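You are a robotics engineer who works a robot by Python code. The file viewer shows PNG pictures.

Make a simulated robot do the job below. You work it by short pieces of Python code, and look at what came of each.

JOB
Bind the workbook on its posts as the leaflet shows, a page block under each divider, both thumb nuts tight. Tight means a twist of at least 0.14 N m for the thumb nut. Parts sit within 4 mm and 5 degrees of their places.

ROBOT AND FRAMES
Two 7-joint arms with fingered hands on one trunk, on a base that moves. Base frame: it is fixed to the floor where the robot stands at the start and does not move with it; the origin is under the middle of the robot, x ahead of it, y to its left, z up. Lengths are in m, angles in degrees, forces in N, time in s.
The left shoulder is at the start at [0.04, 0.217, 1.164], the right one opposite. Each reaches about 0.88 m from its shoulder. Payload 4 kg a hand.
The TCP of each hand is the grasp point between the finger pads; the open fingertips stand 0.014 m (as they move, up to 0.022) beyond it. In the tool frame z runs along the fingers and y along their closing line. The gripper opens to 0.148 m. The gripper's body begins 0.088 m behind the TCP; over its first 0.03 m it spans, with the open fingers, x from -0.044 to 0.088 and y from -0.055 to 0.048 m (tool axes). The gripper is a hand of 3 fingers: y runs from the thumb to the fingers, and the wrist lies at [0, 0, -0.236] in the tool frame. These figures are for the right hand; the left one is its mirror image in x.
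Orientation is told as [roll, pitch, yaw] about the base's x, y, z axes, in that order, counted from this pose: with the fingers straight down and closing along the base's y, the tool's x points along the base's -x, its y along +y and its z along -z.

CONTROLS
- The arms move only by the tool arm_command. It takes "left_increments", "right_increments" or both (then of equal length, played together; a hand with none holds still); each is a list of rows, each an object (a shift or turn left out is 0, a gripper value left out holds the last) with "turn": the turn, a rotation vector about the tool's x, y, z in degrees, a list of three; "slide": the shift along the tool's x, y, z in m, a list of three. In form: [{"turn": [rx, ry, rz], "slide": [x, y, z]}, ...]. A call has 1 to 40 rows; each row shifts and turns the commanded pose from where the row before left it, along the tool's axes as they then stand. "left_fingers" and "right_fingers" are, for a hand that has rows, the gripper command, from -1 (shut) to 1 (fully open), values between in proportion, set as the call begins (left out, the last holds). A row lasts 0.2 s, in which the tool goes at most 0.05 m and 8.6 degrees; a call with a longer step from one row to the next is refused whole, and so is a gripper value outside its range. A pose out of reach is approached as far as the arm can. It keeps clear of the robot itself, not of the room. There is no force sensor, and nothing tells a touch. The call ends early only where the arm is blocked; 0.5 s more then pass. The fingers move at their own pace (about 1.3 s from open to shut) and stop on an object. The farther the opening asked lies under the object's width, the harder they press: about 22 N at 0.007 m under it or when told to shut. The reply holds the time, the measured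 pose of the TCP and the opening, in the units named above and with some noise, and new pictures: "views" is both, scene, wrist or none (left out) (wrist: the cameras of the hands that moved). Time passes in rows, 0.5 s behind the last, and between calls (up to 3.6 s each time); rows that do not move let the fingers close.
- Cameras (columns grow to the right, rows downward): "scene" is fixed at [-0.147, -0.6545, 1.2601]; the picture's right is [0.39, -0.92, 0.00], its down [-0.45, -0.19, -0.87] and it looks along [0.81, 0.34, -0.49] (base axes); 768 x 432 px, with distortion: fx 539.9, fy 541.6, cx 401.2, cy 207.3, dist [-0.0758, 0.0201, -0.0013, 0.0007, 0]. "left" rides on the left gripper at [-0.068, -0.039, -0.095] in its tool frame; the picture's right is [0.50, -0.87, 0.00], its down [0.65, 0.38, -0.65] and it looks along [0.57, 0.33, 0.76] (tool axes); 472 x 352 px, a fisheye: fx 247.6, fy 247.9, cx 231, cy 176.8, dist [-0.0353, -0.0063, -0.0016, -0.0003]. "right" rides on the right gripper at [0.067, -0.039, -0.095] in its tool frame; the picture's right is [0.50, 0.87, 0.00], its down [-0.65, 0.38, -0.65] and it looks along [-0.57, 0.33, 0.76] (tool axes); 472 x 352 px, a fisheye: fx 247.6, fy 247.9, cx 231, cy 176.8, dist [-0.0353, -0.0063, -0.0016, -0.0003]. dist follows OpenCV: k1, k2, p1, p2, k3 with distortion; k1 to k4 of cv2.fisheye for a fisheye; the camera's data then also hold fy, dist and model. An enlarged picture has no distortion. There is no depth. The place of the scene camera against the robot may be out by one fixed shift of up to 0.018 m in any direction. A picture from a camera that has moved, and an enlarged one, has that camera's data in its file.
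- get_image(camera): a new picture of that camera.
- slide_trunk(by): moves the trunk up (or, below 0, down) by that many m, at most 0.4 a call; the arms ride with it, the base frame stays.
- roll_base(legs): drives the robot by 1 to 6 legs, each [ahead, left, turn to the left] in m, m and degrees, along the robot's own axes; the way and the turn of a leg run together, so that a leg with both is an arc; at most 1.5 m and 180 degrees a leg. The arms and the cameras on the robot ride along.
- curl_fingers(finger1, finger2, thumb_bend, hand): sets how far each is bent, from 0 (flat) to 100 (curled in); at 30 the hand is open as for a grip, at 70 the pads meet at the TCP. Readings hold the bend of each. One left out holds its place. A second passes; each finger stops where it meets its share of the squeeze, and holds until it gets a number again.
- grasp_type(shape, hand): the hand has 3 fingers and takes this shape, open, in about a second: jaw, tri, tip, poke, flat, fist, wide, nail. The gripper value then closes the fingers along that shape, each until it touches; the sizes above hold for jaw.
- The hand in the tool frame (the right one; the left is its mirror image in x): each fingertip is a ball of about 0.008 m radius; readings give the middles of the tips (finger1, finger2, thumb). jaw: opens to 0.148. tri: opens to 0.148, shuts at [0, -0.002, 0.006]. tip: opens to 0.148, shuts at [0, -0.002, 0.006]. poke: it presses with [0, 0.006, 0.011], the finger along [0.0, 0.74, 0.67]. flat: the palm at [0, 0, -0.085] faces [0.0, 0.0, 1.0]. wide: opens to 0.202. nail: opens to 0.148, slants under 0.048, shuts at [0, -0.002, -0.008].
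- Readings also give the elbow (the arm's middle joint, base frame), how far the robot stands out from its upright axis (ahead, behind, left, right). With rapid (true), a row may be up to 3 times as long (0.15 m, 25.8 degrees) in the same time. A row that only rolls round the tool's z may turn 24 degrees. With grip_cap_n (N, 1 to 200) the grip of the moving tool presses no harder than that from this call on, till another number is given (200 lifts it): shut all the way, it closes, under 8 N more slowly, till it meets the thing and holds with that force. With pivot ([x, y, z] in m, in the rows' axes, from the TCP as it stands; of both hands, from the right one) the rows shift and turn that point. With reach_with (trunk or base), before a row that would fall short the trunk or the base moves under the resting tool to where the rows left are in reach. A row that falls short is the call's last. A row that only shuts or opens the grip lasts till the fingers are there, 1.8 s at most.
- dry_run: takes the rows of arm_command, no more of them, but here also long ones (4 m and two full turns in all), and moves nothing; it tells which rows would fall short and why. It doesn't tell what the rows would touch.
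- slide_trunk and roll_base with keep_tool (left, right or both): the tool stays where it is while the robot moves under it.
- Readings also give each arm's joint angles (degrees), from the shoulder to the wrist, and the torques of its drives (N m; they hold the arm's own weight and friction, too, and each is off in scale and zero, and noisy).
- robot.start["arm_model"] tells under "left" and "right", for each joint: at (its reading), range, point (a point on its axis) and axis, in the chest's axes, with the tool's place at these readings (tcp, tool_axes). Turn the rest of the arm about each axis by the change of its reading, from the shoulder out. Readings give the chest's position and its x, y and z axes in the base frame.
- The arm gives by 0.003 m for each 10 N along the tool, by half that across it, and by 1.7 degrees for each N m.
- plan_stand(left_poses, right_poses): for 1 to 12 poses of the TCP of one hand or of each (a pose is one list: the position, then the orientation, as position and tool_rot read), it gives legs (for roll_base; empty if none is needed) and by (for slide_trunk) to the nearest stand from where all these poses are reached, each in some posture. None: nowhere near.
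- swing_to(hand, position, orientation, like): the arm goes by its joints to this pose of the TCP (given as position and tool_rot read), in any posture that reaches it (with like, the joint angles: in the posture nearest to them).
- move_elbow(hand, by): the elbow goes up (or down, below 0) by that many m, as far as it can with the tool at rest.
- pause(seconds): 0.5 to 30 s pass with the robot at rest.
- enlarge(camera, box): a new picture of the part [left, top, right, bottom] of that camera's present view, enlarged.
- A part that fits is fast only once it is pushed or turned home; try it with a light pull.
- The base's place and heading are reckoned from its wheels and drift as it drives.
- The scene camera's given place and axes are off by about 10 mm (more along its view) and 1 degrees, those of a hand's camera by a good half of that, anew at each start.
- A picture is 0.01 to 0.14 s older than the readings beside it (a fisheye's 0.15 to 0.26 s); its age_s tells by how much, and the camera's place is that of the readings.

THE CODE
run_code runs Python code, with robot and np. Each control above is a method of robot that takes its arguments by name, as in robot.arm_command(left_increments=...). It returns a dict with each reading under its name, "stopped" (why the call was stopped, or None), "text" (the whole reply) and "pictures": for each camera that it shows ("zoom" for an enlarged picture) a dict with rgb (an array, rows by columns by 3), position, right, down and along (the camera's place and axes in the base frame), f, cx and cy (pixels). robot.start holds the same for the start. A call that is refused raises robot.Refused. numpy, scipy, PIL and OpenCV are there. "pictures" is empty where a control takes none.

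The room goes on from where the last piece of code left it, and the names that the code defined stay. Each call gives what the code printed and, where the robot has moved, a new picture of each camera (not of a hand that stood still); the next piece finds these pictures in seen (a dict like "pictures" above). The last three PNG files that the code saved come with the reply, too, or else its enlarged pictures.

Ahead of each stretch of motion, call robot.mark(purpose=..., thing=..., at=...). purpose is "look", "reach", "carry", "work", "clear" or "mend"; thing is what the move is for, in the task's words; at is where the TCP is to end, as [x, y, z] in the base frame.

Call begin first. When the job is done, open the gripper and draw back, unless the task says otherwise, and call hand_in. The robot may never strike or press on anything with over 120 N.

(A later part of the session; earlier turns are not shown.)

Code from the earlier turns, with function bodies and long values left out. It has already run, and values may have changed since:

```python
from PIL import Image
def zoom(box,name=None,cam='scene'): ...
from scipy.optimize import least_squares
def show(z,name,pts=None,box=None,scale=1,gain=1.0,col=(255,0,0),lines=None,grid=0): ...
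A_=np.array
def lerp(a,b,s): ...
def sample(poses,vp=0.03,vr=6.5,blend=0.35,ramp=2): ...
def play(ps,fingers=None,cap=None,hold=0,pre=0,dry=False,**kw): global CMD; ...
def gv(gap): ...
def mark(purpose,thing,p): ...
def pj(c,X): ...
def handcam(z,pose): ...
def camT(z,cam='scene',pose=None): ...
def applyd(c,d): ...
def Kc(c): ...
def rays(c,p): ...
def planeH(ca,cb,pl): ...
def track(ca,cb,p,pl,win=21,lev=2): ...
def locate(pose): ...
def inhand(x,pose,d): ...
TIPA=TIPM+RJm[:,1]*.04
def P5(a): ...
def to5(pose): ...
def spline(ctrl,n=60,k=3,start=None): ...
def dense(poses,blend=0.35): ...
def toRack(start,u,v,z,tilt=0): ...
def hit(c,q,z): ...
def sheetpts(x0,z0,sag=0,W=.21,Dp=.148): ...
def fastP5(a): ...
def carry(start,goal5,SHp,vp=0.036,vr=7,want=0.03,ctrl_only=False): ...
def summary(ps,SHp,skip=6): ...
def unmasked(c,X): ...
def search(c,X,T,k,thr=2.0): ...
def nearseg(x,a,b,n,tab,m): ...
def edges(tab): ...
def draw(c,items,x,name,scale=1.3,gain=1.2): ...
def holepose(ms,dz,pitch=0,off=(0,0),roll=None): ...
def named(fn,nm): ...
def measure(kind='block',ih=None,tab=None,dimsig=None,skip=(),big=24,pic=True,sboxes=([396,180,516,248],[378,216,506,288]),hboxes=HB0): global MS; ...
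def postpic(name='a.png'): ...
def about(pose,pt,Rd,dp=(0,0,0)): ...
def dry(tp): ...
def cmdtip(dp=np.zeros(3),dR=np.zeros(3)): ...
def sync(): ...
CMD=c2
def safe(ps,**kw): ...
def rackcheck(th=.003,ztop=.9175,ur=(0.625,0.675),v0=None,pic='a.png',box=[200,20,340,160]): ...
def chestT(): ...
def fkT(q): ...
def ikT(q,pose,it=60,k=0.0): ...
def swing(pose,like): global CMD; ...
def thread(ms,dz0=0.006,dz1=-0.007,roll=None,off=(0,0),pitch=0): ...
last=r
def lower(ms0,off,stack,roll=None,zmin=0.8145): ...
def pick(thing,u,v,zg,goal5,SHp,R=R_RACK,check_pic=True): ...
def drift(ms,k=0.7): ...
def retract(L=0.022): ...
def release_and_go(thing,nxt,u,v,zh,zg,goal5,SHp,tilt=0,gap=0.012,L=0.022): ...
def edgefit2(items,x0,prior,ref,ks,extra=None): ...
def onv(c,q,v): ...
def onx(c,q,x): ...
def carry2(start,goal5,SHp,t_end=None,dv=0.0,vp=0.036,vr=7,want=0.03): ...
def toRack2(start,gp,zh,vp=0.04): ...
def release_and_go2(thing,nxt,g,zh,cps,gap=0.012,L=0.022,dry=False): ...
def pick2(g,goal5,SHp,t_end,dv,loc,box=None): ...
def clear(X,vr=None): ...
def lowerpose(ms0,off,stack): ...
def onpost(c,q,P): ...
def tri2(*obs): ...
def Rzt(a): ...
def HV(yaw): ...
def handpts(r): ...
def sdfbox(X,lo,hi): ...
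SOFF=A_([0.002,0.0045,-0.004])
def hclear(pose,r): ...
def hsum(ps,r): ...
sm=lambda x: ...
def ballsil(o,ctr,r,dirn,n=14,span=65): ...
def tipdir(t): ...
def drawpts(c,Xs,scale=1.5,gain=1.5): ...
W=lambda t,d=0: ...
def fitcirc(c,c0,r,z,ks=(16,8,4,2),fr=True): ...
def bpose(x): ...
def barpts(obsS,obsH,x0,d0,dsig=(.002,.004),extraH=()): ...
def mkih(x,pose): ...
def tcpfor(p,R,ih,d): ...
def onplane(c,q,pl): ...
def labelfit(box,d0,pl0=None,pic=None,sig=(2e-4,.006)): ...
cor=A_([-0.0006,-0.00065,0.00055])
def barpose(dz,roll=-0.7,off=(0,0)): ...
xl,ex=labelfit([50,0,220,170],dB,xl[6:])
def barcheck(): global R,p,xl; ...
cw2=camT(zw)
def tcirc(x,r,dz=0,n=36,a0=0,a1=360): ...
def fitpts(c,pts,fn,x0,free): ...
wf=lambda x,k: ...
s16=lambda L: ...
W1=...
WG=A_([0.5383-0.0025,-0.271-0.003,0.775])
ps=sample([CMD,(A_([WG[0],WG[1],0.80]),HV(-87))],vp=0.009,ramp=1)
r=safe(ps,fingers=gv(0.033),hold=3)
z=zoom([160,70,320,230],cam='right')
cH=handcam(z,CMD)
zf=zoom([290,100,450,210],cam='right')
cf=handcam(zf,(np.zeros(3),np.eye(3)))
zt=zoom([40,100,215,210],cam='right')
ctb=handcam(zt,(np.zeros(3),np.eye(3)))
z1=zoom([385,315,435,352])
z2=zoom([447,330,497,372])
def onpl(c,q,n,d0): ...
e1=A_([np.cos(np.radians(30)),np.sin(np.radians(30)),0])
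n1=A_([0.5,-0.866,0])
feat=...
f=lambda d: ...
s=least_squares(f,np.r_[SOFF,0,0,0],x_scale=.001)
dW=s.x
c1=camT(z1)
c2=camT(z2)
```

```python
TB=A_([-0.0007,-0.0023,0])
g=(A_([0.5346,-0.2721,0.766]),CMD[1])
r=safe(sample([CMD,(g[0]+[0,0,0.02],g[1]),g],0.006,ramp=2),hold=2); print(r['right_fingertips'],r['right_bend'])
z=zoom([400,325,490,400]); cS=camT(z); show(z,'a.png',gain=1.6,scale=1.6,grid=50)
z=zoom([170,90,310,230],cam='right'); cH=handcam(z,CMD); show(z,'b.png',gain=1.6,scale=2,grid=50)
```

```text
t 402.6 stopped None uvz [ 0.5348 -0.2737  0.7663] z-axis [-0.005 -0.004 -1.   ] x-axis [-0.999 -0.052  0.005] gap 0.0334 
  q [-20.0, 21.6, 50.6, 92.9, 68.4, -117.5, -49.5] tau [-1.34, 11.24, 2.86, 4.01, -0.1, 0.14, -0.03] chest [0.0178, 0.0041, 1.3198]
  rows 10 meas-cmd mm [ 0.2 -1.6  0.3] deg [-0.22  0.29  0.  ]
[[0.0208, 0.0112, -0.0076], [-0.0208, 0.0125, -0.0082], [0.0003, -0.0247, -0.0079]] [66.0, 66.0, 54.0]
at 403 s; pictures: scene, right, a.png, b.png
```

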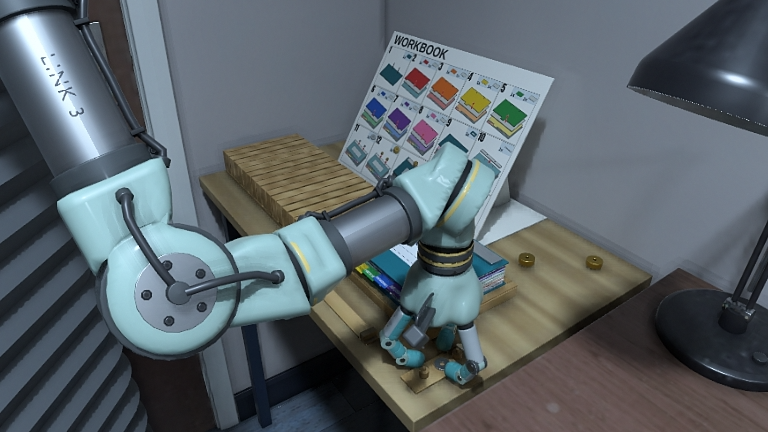

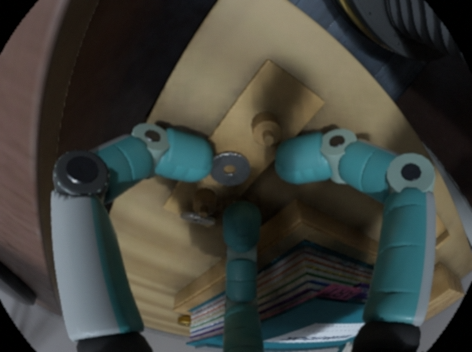

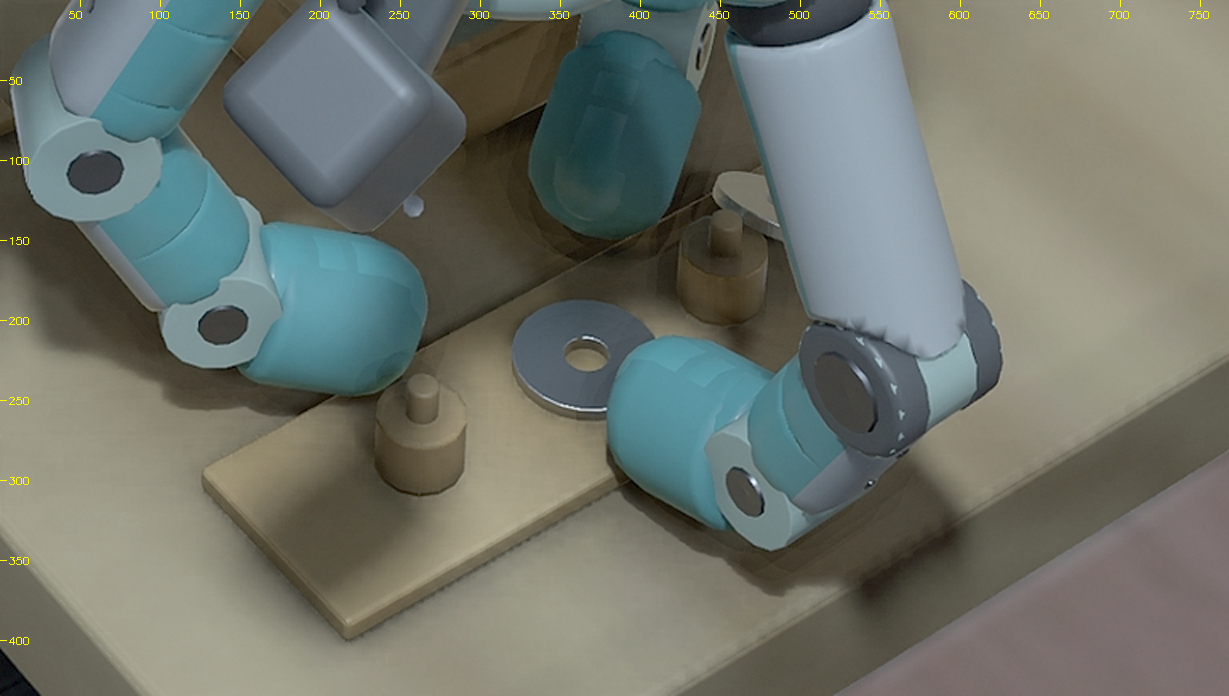

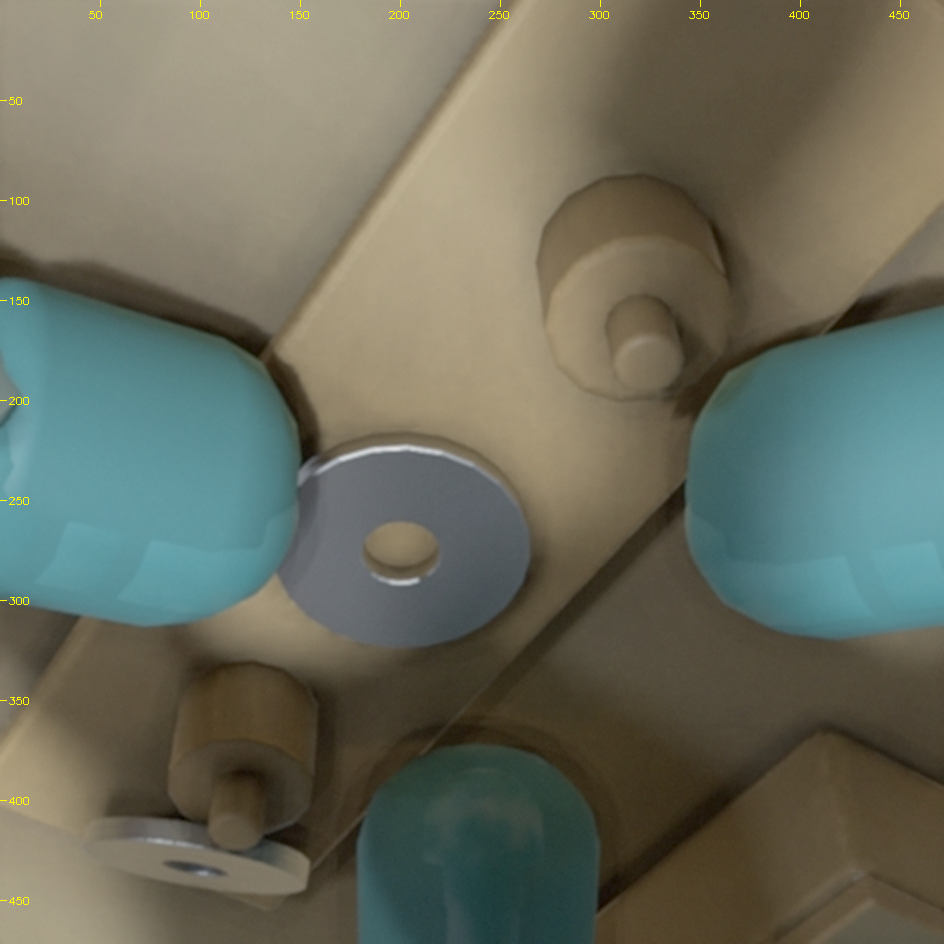

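```python
feat=[('w1',(201,273.5),W1[:3]),('pin1',(323.5,181),A_([0.5095,-0.2757,0.7767])),('pin2',(117.5,414.5),A_([0.5615,-0.2755,0.7767])),('w2',(97,434.5),A_([0.5761,-0.2723,0.7691]))]
f=lambda d:np.r_[np.concatenate([pj(applyd(cH,d),X)-q for _,q,X in feat]),(d[3:]-dW[3:])/0.002]
s=least_squares(f,dW,x_scale=.001); d2=s.x; print('cam',np.round(1000*d2[:3],1),np.round(np.degrees(d2[3:]),2),np.round(s.fun,1))
T0=CMD[0]+d2[:3]+CMD[1]@TB; print('TCP scene',T0,'tips',[np.round(T0+CMD[1]@A_(t),4) for t in last['right_fingertips']])
z2=zoom([435,355,470,385]); c2=camT(z2); z1=zoom([395,340,430,370]); c1=camT(z1)
Image.fromarray(np.vstack([drawpts(c,[ballsil(c['o'],T0+CMD[1]@A_(t),0.008,A_([0,0,-1.]),n=30,span=120)[0] for t in last['right_fingertips']],scale=1.2,gain=1.9) for c in (c1,c2)])).save('a.png')
z=zoom([190,125,240,175],cam='right'); show(z,'b.png',gain=1.8,scale=1.5)
```

```text
cam [ 2.6  5.1 -0.6] [-0.05  0.16  0.09] [-0.7  0.2  0.3 -0.   0.2  0.8  0.1 -1.  -0.1  0.2 -0.1]
TCP scene [ 0.538  -0.2693  0.7654] tips [array([ 0.5166, -0.2592,  0.773 ]), array([ 0.5581, -0.2557,  0.7736]), array([ 0.539 , -0.294 ,  0.7733])]
at 403 s; pictures: a.png, b.png
```

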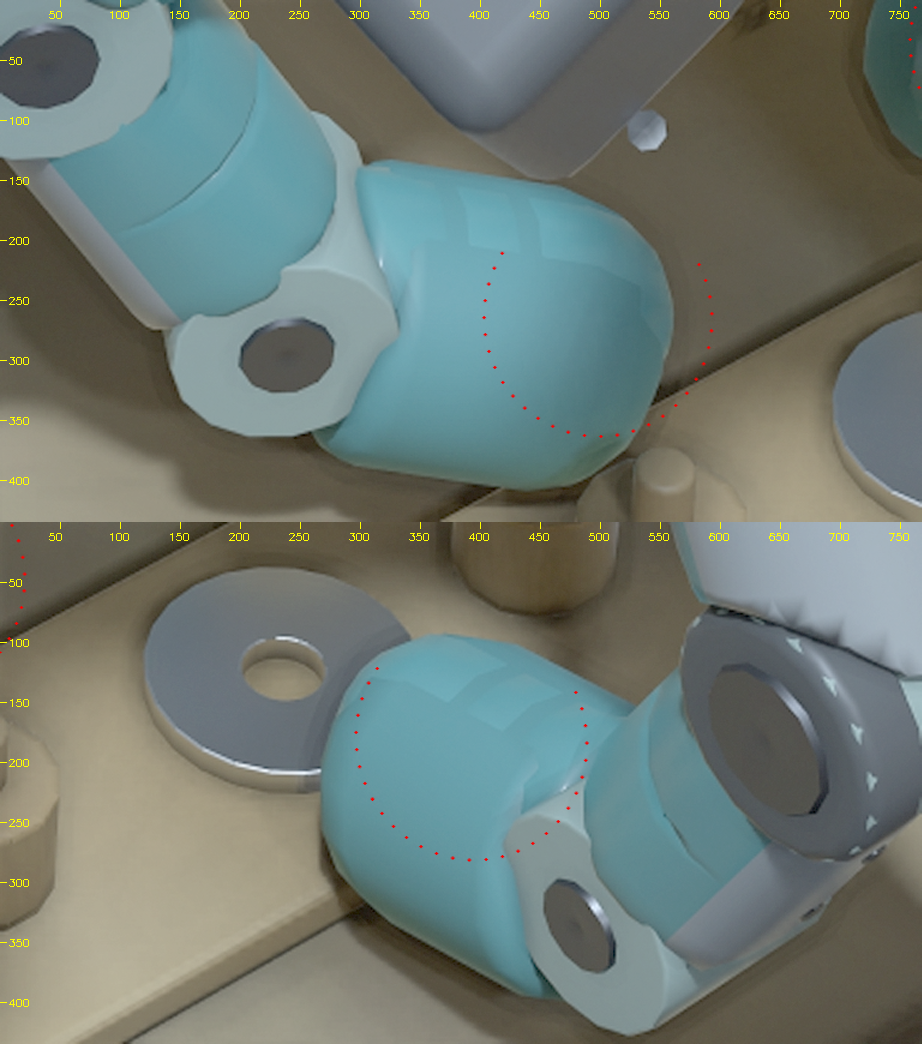

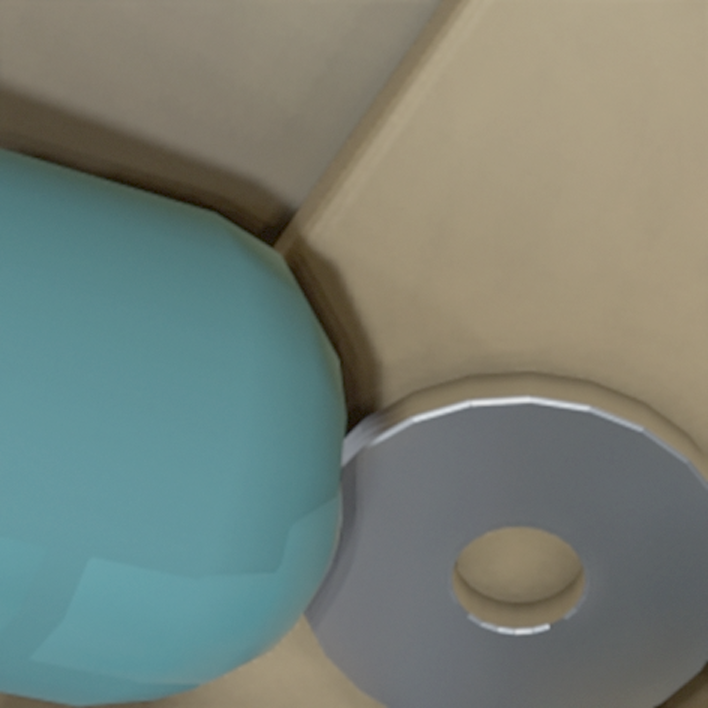

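```python
p1=CMD[0]+[0.0003,-0.0012,-0.0034]
r=safe([lerp(CMD,(p1,CMD[1]),0.6),(p1,CMD[1])]); print(r['right_fingertips'],r['right_bend'])
r=play([CMD],fingers=-1,cap=5,hold=4); print(r['right_fingertips'],r['right_bend'])
z=zoom([415,335,485,395]); cS=camT(z); show(z,'a.png',gain=1.6,scale=1.5,grid=50)
z=zoom([180,110,300,230],cam='right'); cH=handcam(z,CMD); show(z,'b.png',gain=1.6,scale=2,grid=50)
```

```text
t 403.3 stopped None uvz [ 0.5338 -0.2716  0.7636] z-axis [-0.002 -0.002 -1.   ] x-axis [-0.999 -0.051  0.002] gap 0.0333 
  q [-20.1, 21.5, 50.6, 92.5, 68.0, -116.7, -50.1] tau [-2.29, 11.11, 3.09, 3.01, -0.22, 0.16, -0.09] chest [0.0177, 0.0042, 1.3198]
  rows 2 meas-cmd mm [-1.1  1.7  1. ] deg [-0.11  0.09 -0.1 ]
[[0.0208, 0.0112, -0.0076], [-0.0208, 0.0125, -0.0082], [0.0003, -0.0247, -0.0079]] [66.0, 66.0, 54.0]
t 404.9 stopped None uvz [ 0.5333 -0.2717  0.7632] z-axis [-0.003 -0.    -1.   ] x-axis [-0.999 -0.052  0.003] gap 0.0153 
  q [-20.1, 21.5, 50.5, 92.5, 68.0, -116.7, -50.2] tau [-1.58, 11.21, 3.53, 3.73, -0.16, 0.22, 0.01] chest [0.0178, 0.0044, 1.3198]
  rows 5 meas-cmd mm [-1.6  1.6  0.6] deg [-0.01  0.2  -0.  ]
[[0.0122, 0.0072, -0.0089], [-0.013, 0.0072, -0.0087], [0.0, -0.0163, -0.0091]] [72.0, 72.0, 59.0]
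at 405 s; pictures: scene, right, a.png, b.png
```

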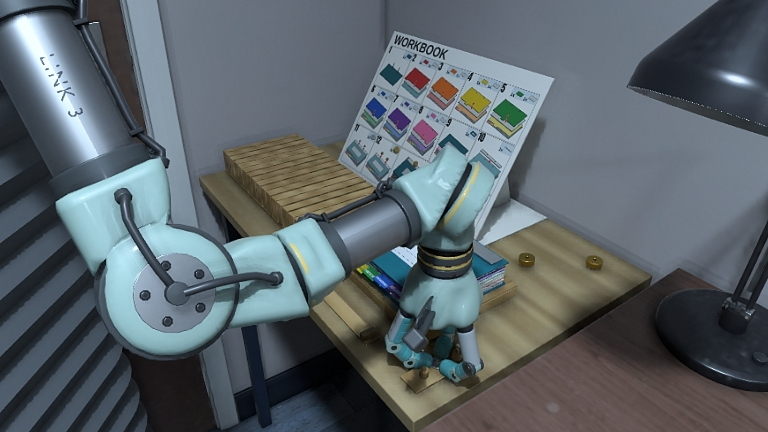

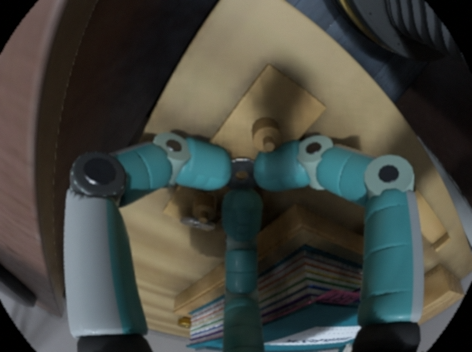

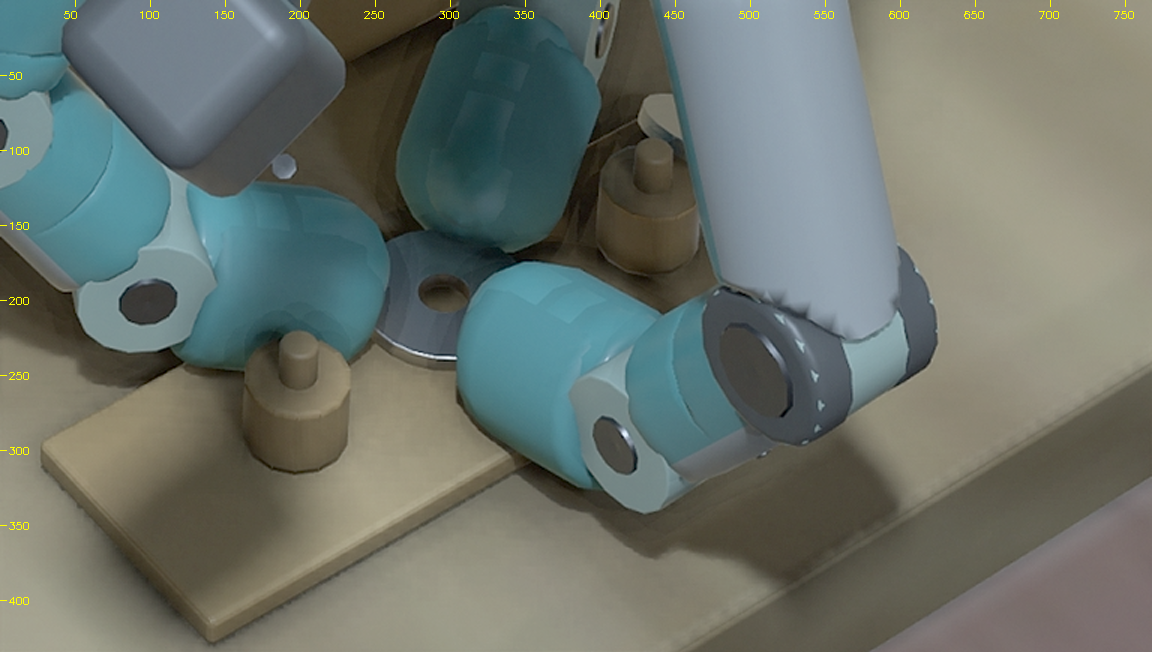

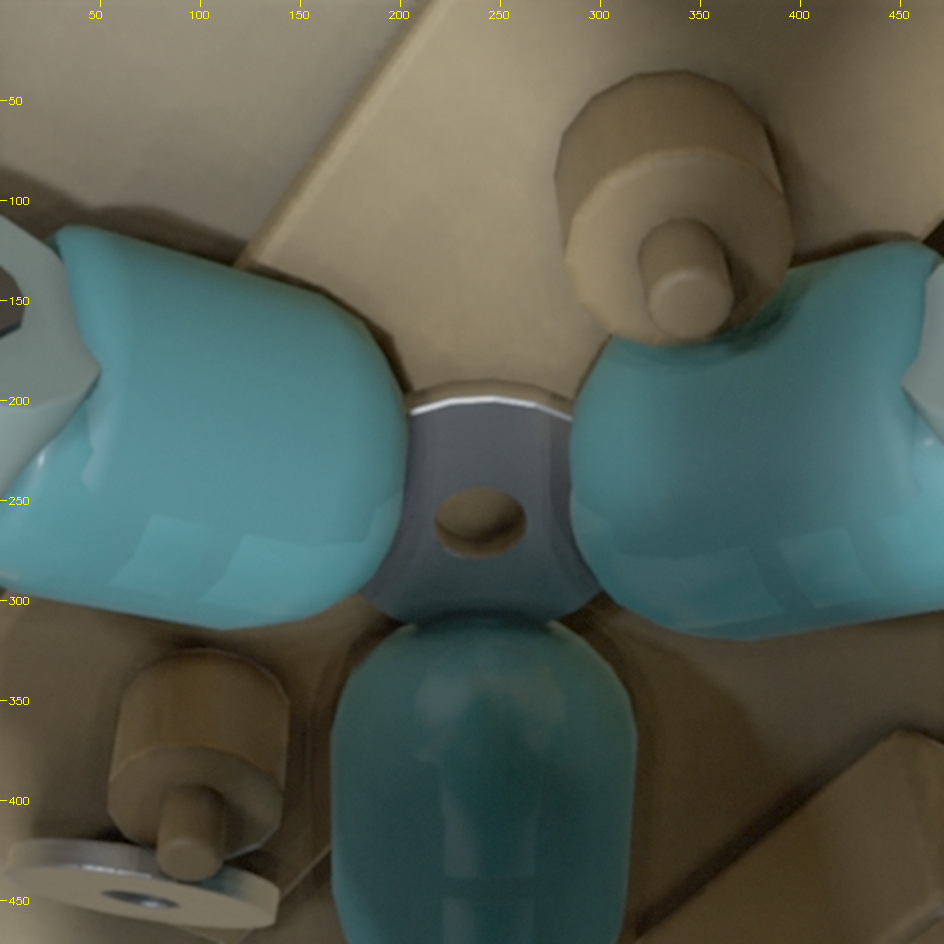

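```python
mark('carry','washer',[0.686,-0.072,0.822])
r=safe([(CMD[0]+[0,0,dz],CMD[1]) for dz in (0.004,0.011,0.019)],hold=1); print(r['right_fingertips'],r['right_bend'])
z=zoom([415,325,485,385]); cS=camT(z); show(z,'a.png',gain=1.6,scale=1.5,grid=50)
z=zoom([180,110,300,230],cam='right'); cH=handcam(z,CMD); show(z,'b.png',gain=1.6,scale=2,grid=50)
```

```text
t 406.1 stopped None uvz [ 0.535  -0.2737  0.7807] z-axis [-0.003 -0.    -1.   ] x-axis [-0.999 -0.052  0.003] gap 0.0153 
  q [-21.0, 22.3, 51.1, 95.6, 71.7, -121.0, -46.3] tau [-2.27, 12.47, 3.83, 4.07, 0.04, 0.05, -0.05] chest [0.0177, 0.0041, 1.3198]
  rows 4 meas-cmd mm [ 0.1 -0.4 -0.9] deg [-0.01  0.2  -0.  ]
[[0.0122, 0.0072, -0.0089], [-0.013, 0.0072, -0.0087], [0.0, -0.0163, -0.0091]] [72.0, 72.0, 59.0]
at 406 s; pictures: scene, right, a.png, b.png
```

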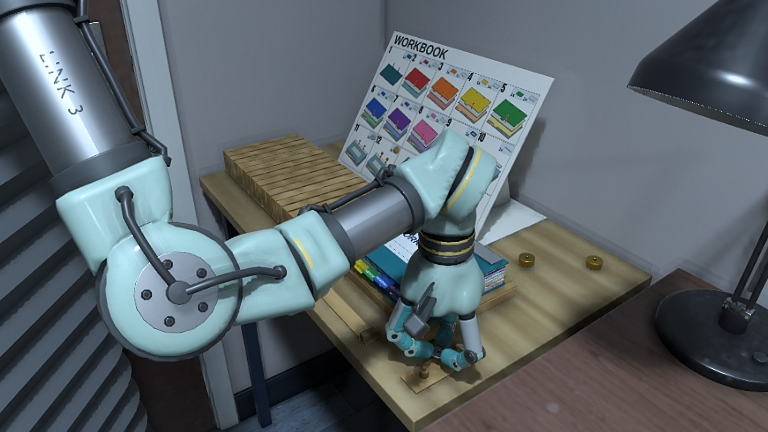

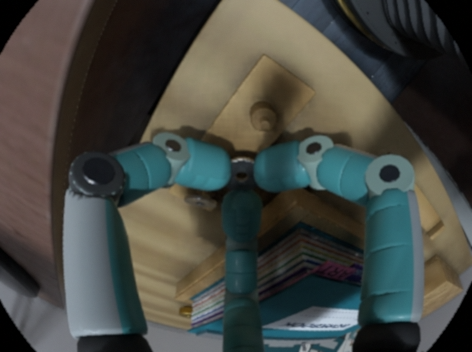

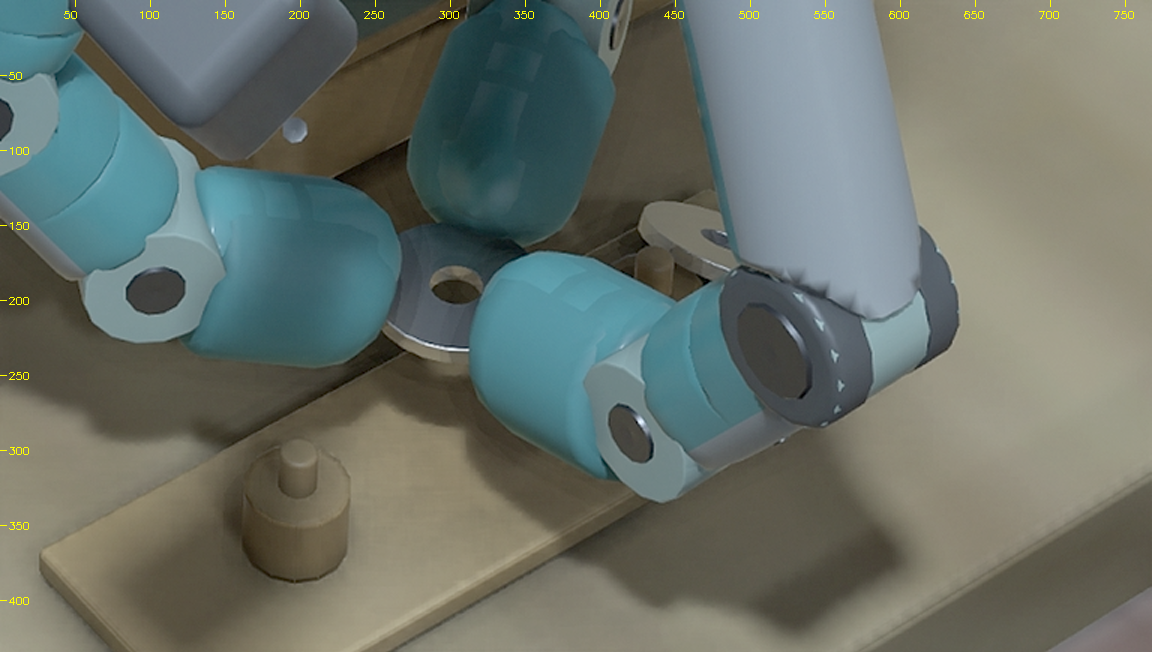

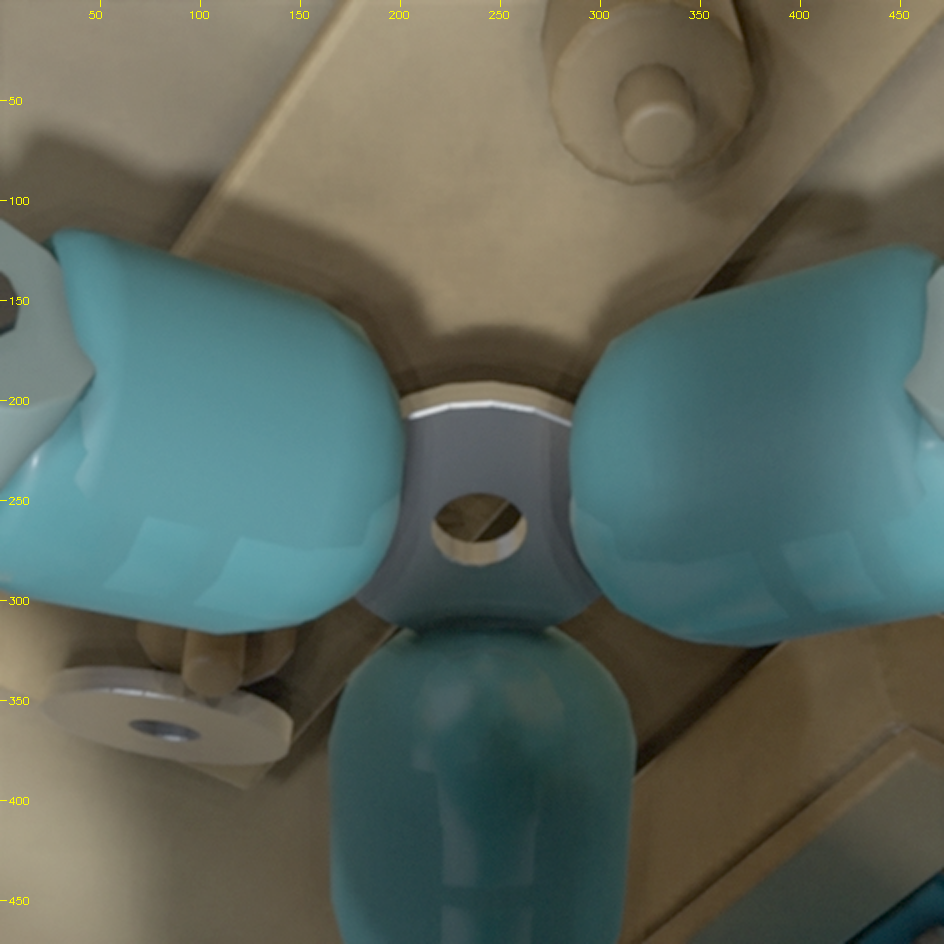

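```python
import inspect
show(cS,'a.png',gain=1.4,grid=50); show(cH,'b.png',gain=1.5,grid=50)
r=robot.get_image(camera='scene'); Image.fromarray(r['pictures']['scene']['rgb']).save('c.png')
print(dW,d2 if 'd2' in globals() else None, xl, cor, TB)
print({k:v for k,v in last.items() if k not in('pictures','text')})
```

```text
[ 0.003   0.0039 -0.0003 -0.0007  0.0026  0.0017] [ 0.0026  0.0051 -0.0006 -0.001   0.0029  0.0015] [ 0.004   0.0019 -0.0011  0.0039  0.0039  0.003   0.8156  0.0049  0.0007] [-0.0006 -0.0006  0.0006] [-0.0007 -0.0023  0.    ]
{'stopped': None, 't': 406.1, 'left_position': [0.2495, 0.2125, 1.2565], 'left_tool_rot': [0.2, 0.1, 16.9], 'left_finger_gap': 0.1477, 'left_shape': 'jaw', 'left_bend': [30.0, 30.0, 30.0], 'left_fingertips': [[-0.0706, 0.0407, 0.0061], [0.0707, 0.0412, 0.0055], [0.0001, -0.0824, 0.0059]], 'left_joint angles': [165.1, 19.3, -140.7, 135.6, 162.8, -57.8, 164.7], 'left_joint torques': [7.7, -2.03, 3.36, -4.12, 0.1, 0.0, 0.0], 'left_elbow': [0.0643, 0.3543, 1.6568], 'right_position': [0.3132, -0.5129, 0.7807], 'right_tool_rot': [0.0, 0.2, -28.5], 'right_finger_gap': 0.0153, 'right_shape': 'nail', 'right_bend': [72.0, 72.0, 59.0], 'right_fingertips': [[0.0122, 0.0072, -0.0089], [-0.013, 0.0072, -0.0087], [0.0, -0.0163, -0.0091]], 'right_joint angles': [-21.0, 22.3, 51.1, 95.6, 71.7, -121.0, -46.3], 'right_joint torques': [-2.27, 12.47, 3.83, 4.07, 0.04, 0.05, -0.05], 'right_elbow': [0.067, -0.3742, 1.0085], "right joints allow a turn about the tool's z of": [350.0, -130.0], 'trunk travel left (down, up)': [-0.491, 0.015], 'robot x, y, heading': [0.0157, 0.0044, 16.9], 'stands out': [0.38, 0.276, 0.391, 0.636], 'chest position': [0.0177, 0.0041, 1.3198], 'chest axes': [[0.9562, 0.2927, -0.0017], [-0.2927, 0.9562, 0.0012], [0.002, -0.0007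, 1.0]]}
at 406 s; pictures: a.png, b.png, c.png
```

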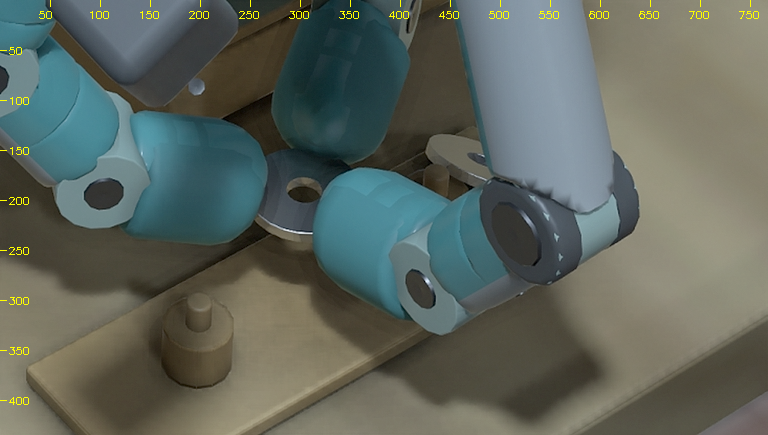

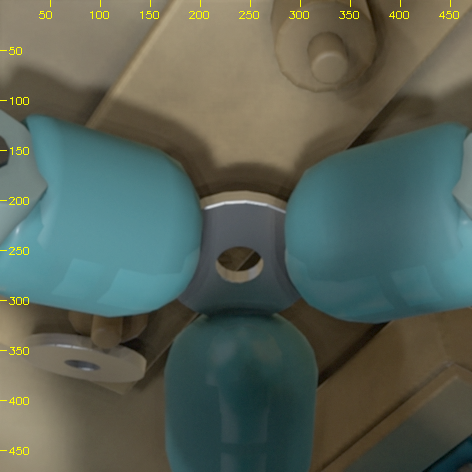

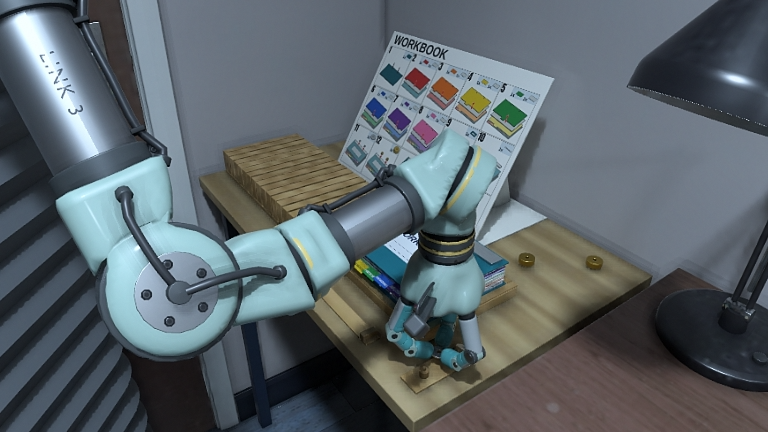

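```python
print(cH.keys())
p_,res=tri2((cS,(304,190)),(applyd(cH,dW),(240,264))); print(p_,res, 'rel CMD',p_-CMD[0])
for z in (0.7805,0.7815,0.7825,0.7835):
    X=hit(cH,(240,264),z); print(z,np.round(1000*(CMD[1].T@(X-CMD[0])),2))
zz=zoom([205,145,275,215],cam='right'); cH2=handcam(zz,CMD); show(cH2,'a.png',gain=1.8,grid=50,scale=1.5)
ps=sample([CMD,(A_([0.5349,-0.2733,0.865]),HV(-87)),(A_([0.685,-0.073,0.875]),HV(-87)),(A_([0.685,-0.072,0.845]),HV(-87))],vp=0.03)
play(ps,dry=True); hsum(ps,0.015)
```

```text
dict_keys(['o', 'R', 'f', 'cx', 'cy', 'im', 'rgb', 'o0', 'R0'])
[ 0.5336 -0.2738  0.7874] [0.001, 0.001] rel CMD [-0.0013 -0.0005  0.0058]
0.7805 [-2.34 -0.32  1.1 ]
0.7815 [-1.61 -0.81  0.1 ]
0.7825 [-0.88 -1.3  -0.9 ]
0.7835 [-0.15 -1.8  -1.9 ]
14 rows: every row is in reach
right fingertips at the last pose, as now bent (base frame): [[0.539, -0.408, 0.853], [0.561, -0.42, 0.853], [0.538, -0.434, 0.853]]
14 {'table': 0.013, 'jig': 0.023, 'book': 0.01, 'tabs': 0.024, 'leaf': 0.05, 'desk': 0.039} wr-sh 0.443..0.543
at 406 s; pictures: scene, a.png
```

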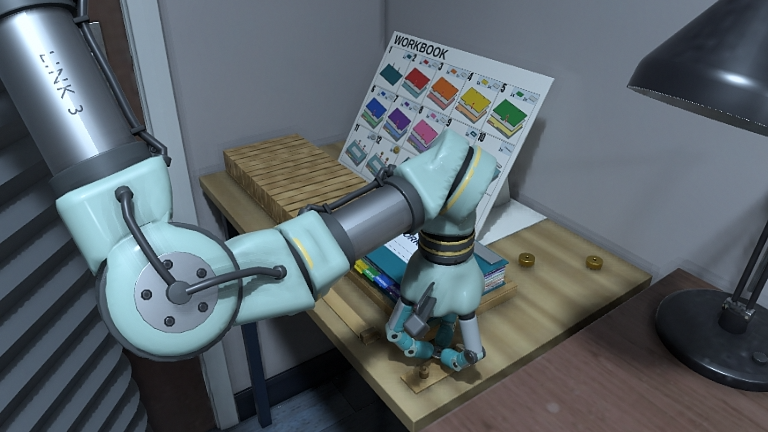

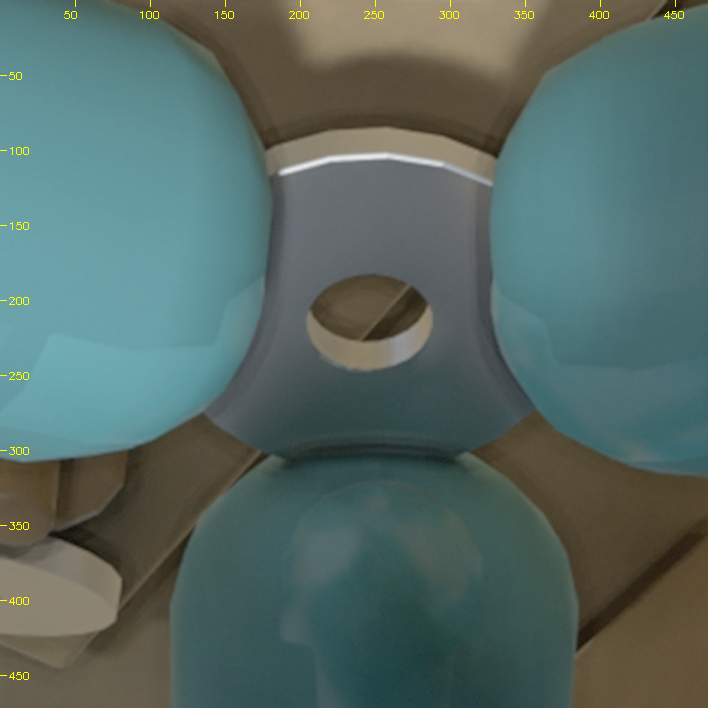

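```python
tgt=A_([0.6868,-0.0709,0.8405])
ps=sample([CMD,(A_([0.5349,-0.2733,0.875]),HV(-100)),(A_([tgt[0],tgt[1],0.88]),HV(-180)),(tgt,HV(-180))],vp=0.028,vr=8,blend=0.4)
hsum(ps,0.015); print(np.round([p[0] for p in ps],3))
mark('carry','washer',[0.6868,-0.0709,0.821])
safe(ps,hold=3)
cS=camT(zoom([425,195,485,240])); show(cS,'a.png',gain=1.4,grid=50)
cH=handcam(zoom([205,145,275,215],cam='right'),CMD); show(cH,'b.png',gain=1.8,grid=50,scale=1.5)
```

```text
16 {'table': 0.013, 'jig': 0.024, 'book': 0.006, 'tabs': 0.025, 'leaf': 0.055, 'desk': 0.039} wr-sh 0.440..0.546
[[ 0.535 -0.273  0.791]
 [ 0.535 -0.273  0.809]
 [ 0.535 -0.273  0.836]
 [ 0.542 -0.264  0.859]
 [ 0.554 -0.248  0.869]
 [ 0.568 -0.229  0.873]
 [ 0.582 -0.21   0.876]
 [ 0.597 -0.191  0.877]
 [ 0.612 -0.171  0.878]
 [ 0.627 -0.151  0.878]
 [ 0.642 -0.131  0.878]
 [ 0.657 -0.111  0.878]
 [ 0.671 -0.091  0.876]
 [ 0.686 -0.072  0.868]
 [ 0.687 -0.071  0.85 ]
 [ 0.687 -0.071  0.84 ]]
t 410.6 stopped None uvz [ 0.686  -0.0712  0.8398] z-axis [ 0.002 -0.002 -1.   ] x-axis [-0.     1.    -0.002] gap 0.0153 
  q [11.9, 38.6, 15.0, 77.4, 76.6, -124.7, 72.2] tau [8.02, 14.38, 3.58, 3.94, 0.09, 0.07, -0.03] chest [0.0192, 0.004, 1.3201]
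  rows 19 meas-cmd mm [-0.8 -0.3 -0.7] deg [-0.1 -0.1  0. ]
at 411 s; pictures: scene, right, a.png, b.png
```

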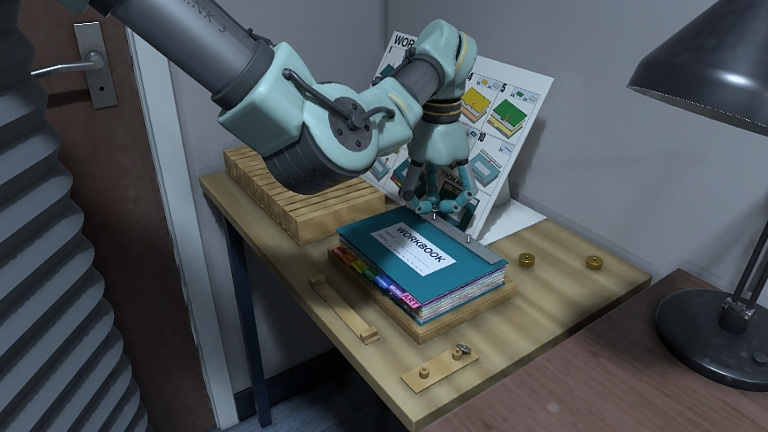

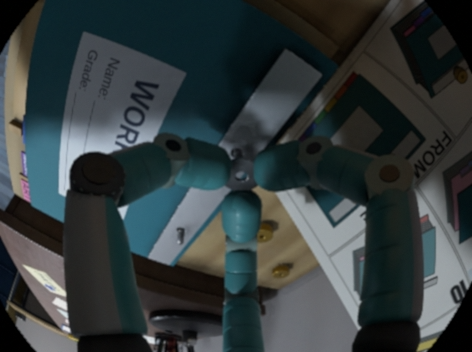

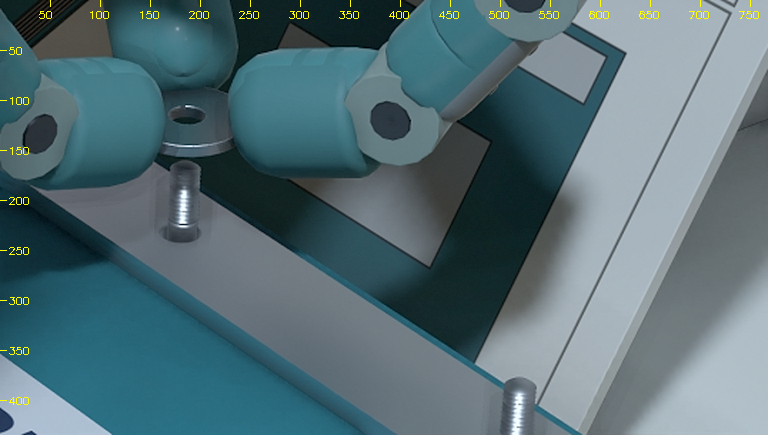

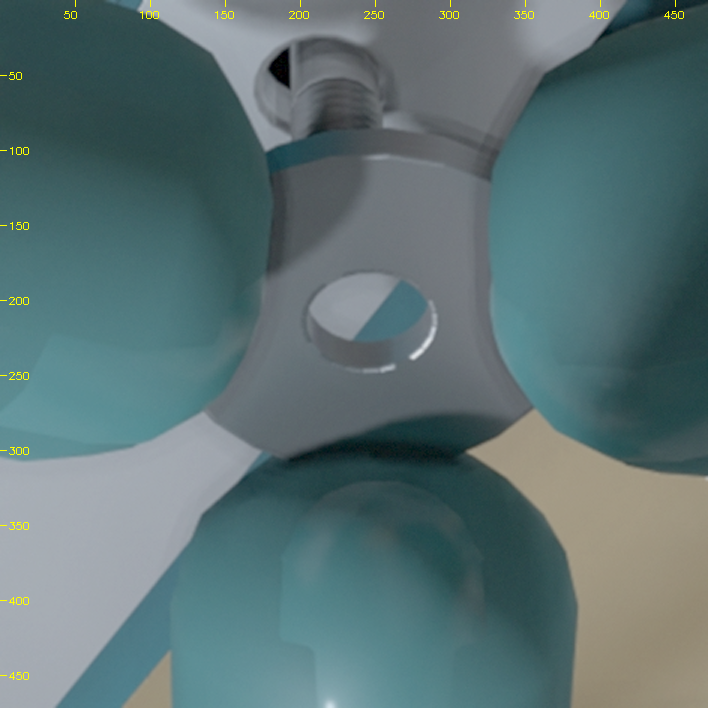

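```python
def lat(c,qw,qp,P):
    "sideways offset (m) of the part from the post axis, and its direction in uv"
    a=onpost(c,qw,P); b=onpost(c,qp,P); d=P[:2]-c['o'][:2]; d/=np.linalg.norm(d); n=A_([d[1],-d[0]])
    return (a-b)[:2]@n,n,a[2],b[2]
def offs(obs,P):
    L=[lat(c,qw,qp,P) for c,qw,qp in obs]
    for l in L: print(np.round(1000*l[0],2),np.round(l[1],2),'z part %.4f z post pt %.4f'%l[2:])
    e=np.linalg.lstsq(A_([l[1] for l in L]),A_([l[0] for l in L]),rcond=None)[0]; print('part - post mm',np.round(1000*e,2)); return e
dH=np.r_[xl[:3]+cor,xl[3:6]]
cS2=camT(zoom([430,200,450,222])); show(cS2,'a.png',gain=1.4,grid=25,scale=1.5)
cH3=handcam(zoom([215,140,265,190],cam='right'),CMD); show(cH3,'b.png',gain=1.8,grid=25,scale=1.5)
e=offs([(cS,(187,114.5),(184,200)),(applyd(cH,dH),(247.5,214),(224.5,65))],TIPA)
print(tri2((cS,(187,114.5)),(applyd(cH,dH),(247.5,214))))
```

```text
-0.24 [ 0.76 -0.65] z part 0.8415 z post pt 0.8256
-1.21 [-0.83 -0.56] z part 0.8414 z post pt 0.8230
part - post mm [0.68 1.16]
(array([ 0.6882, -0.0693,  0.8415]), [0.0, 0.0])
at 411 s; pictures: a.png, b.png
```

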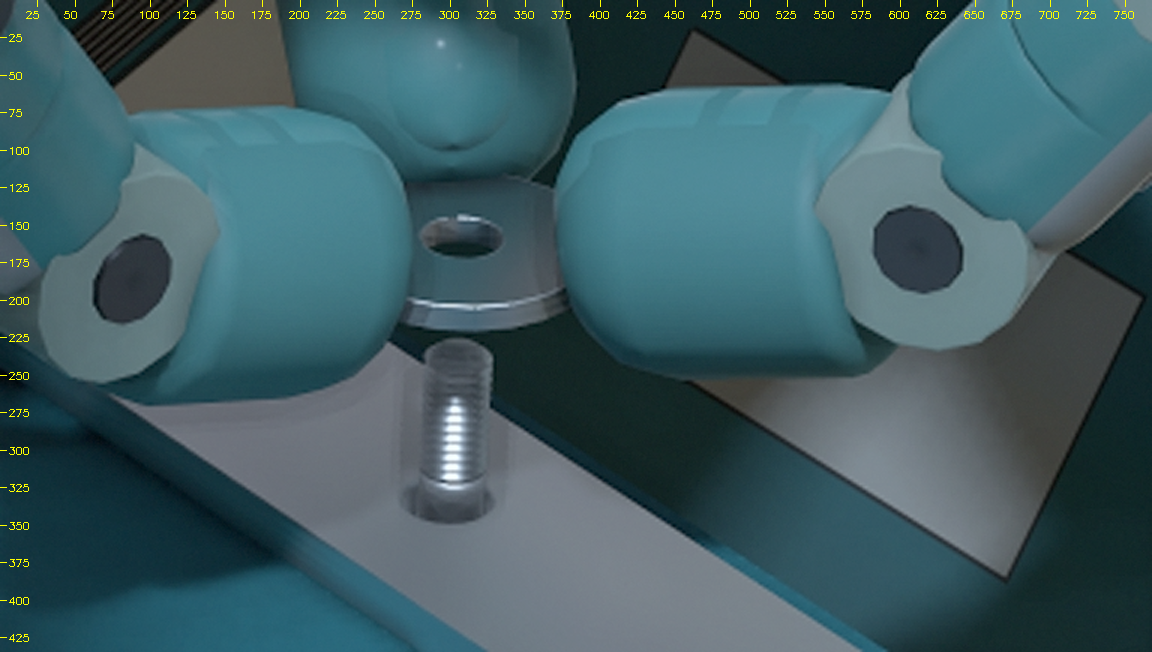

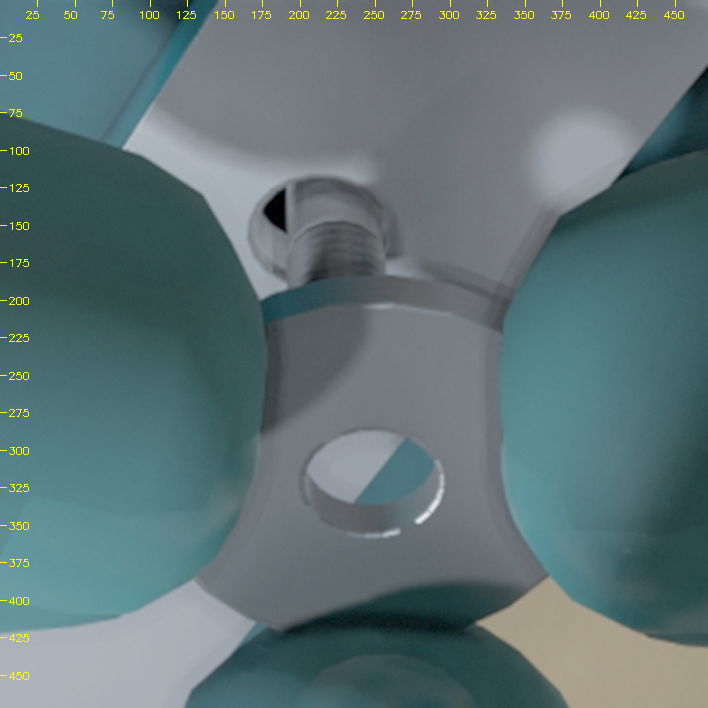

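```python
p=CMD[0]+A_([-e[0],-e[1],-0.0055])
play([(CMD[0]+(p-CMD[0])*A_([1,1,.6]),HV(-180)),(p,HV(-180))],hold=2)
cS2=camT(zoom([430,200,450,222])); show(cS2,'a.png',gain=1.4,grid=25,scale=1.5)
cH3=handcam(zoom([215,140,265,190],cam='right'),CMD); show(cH3,'b.png',gain=1.8,grid=25,scale=1.5)
```

```text
t 411.6 stopped None uvz [ 0.6878 -0.0725  0.8347] z-axis [ 0.002 -0.002 -1.   ] x-axis [-0.     1.    -0.002] gap 0.0153 
  q [11.7, 38.4, 15.0, 76.7, 75.6, -123.3, 71.0] tau [7.03, 14.15, 3.41, 3.68, -0.16, 0.24, -0.09] chest [0.0193, 0.004, 1.3201]
  rows 4 meas-cmd mm [ 1.7 -0.4 -0.3] deg [-0.1 -0.1  0. ]
at 412 s; pictures: scene, right, a.png, b.png
```

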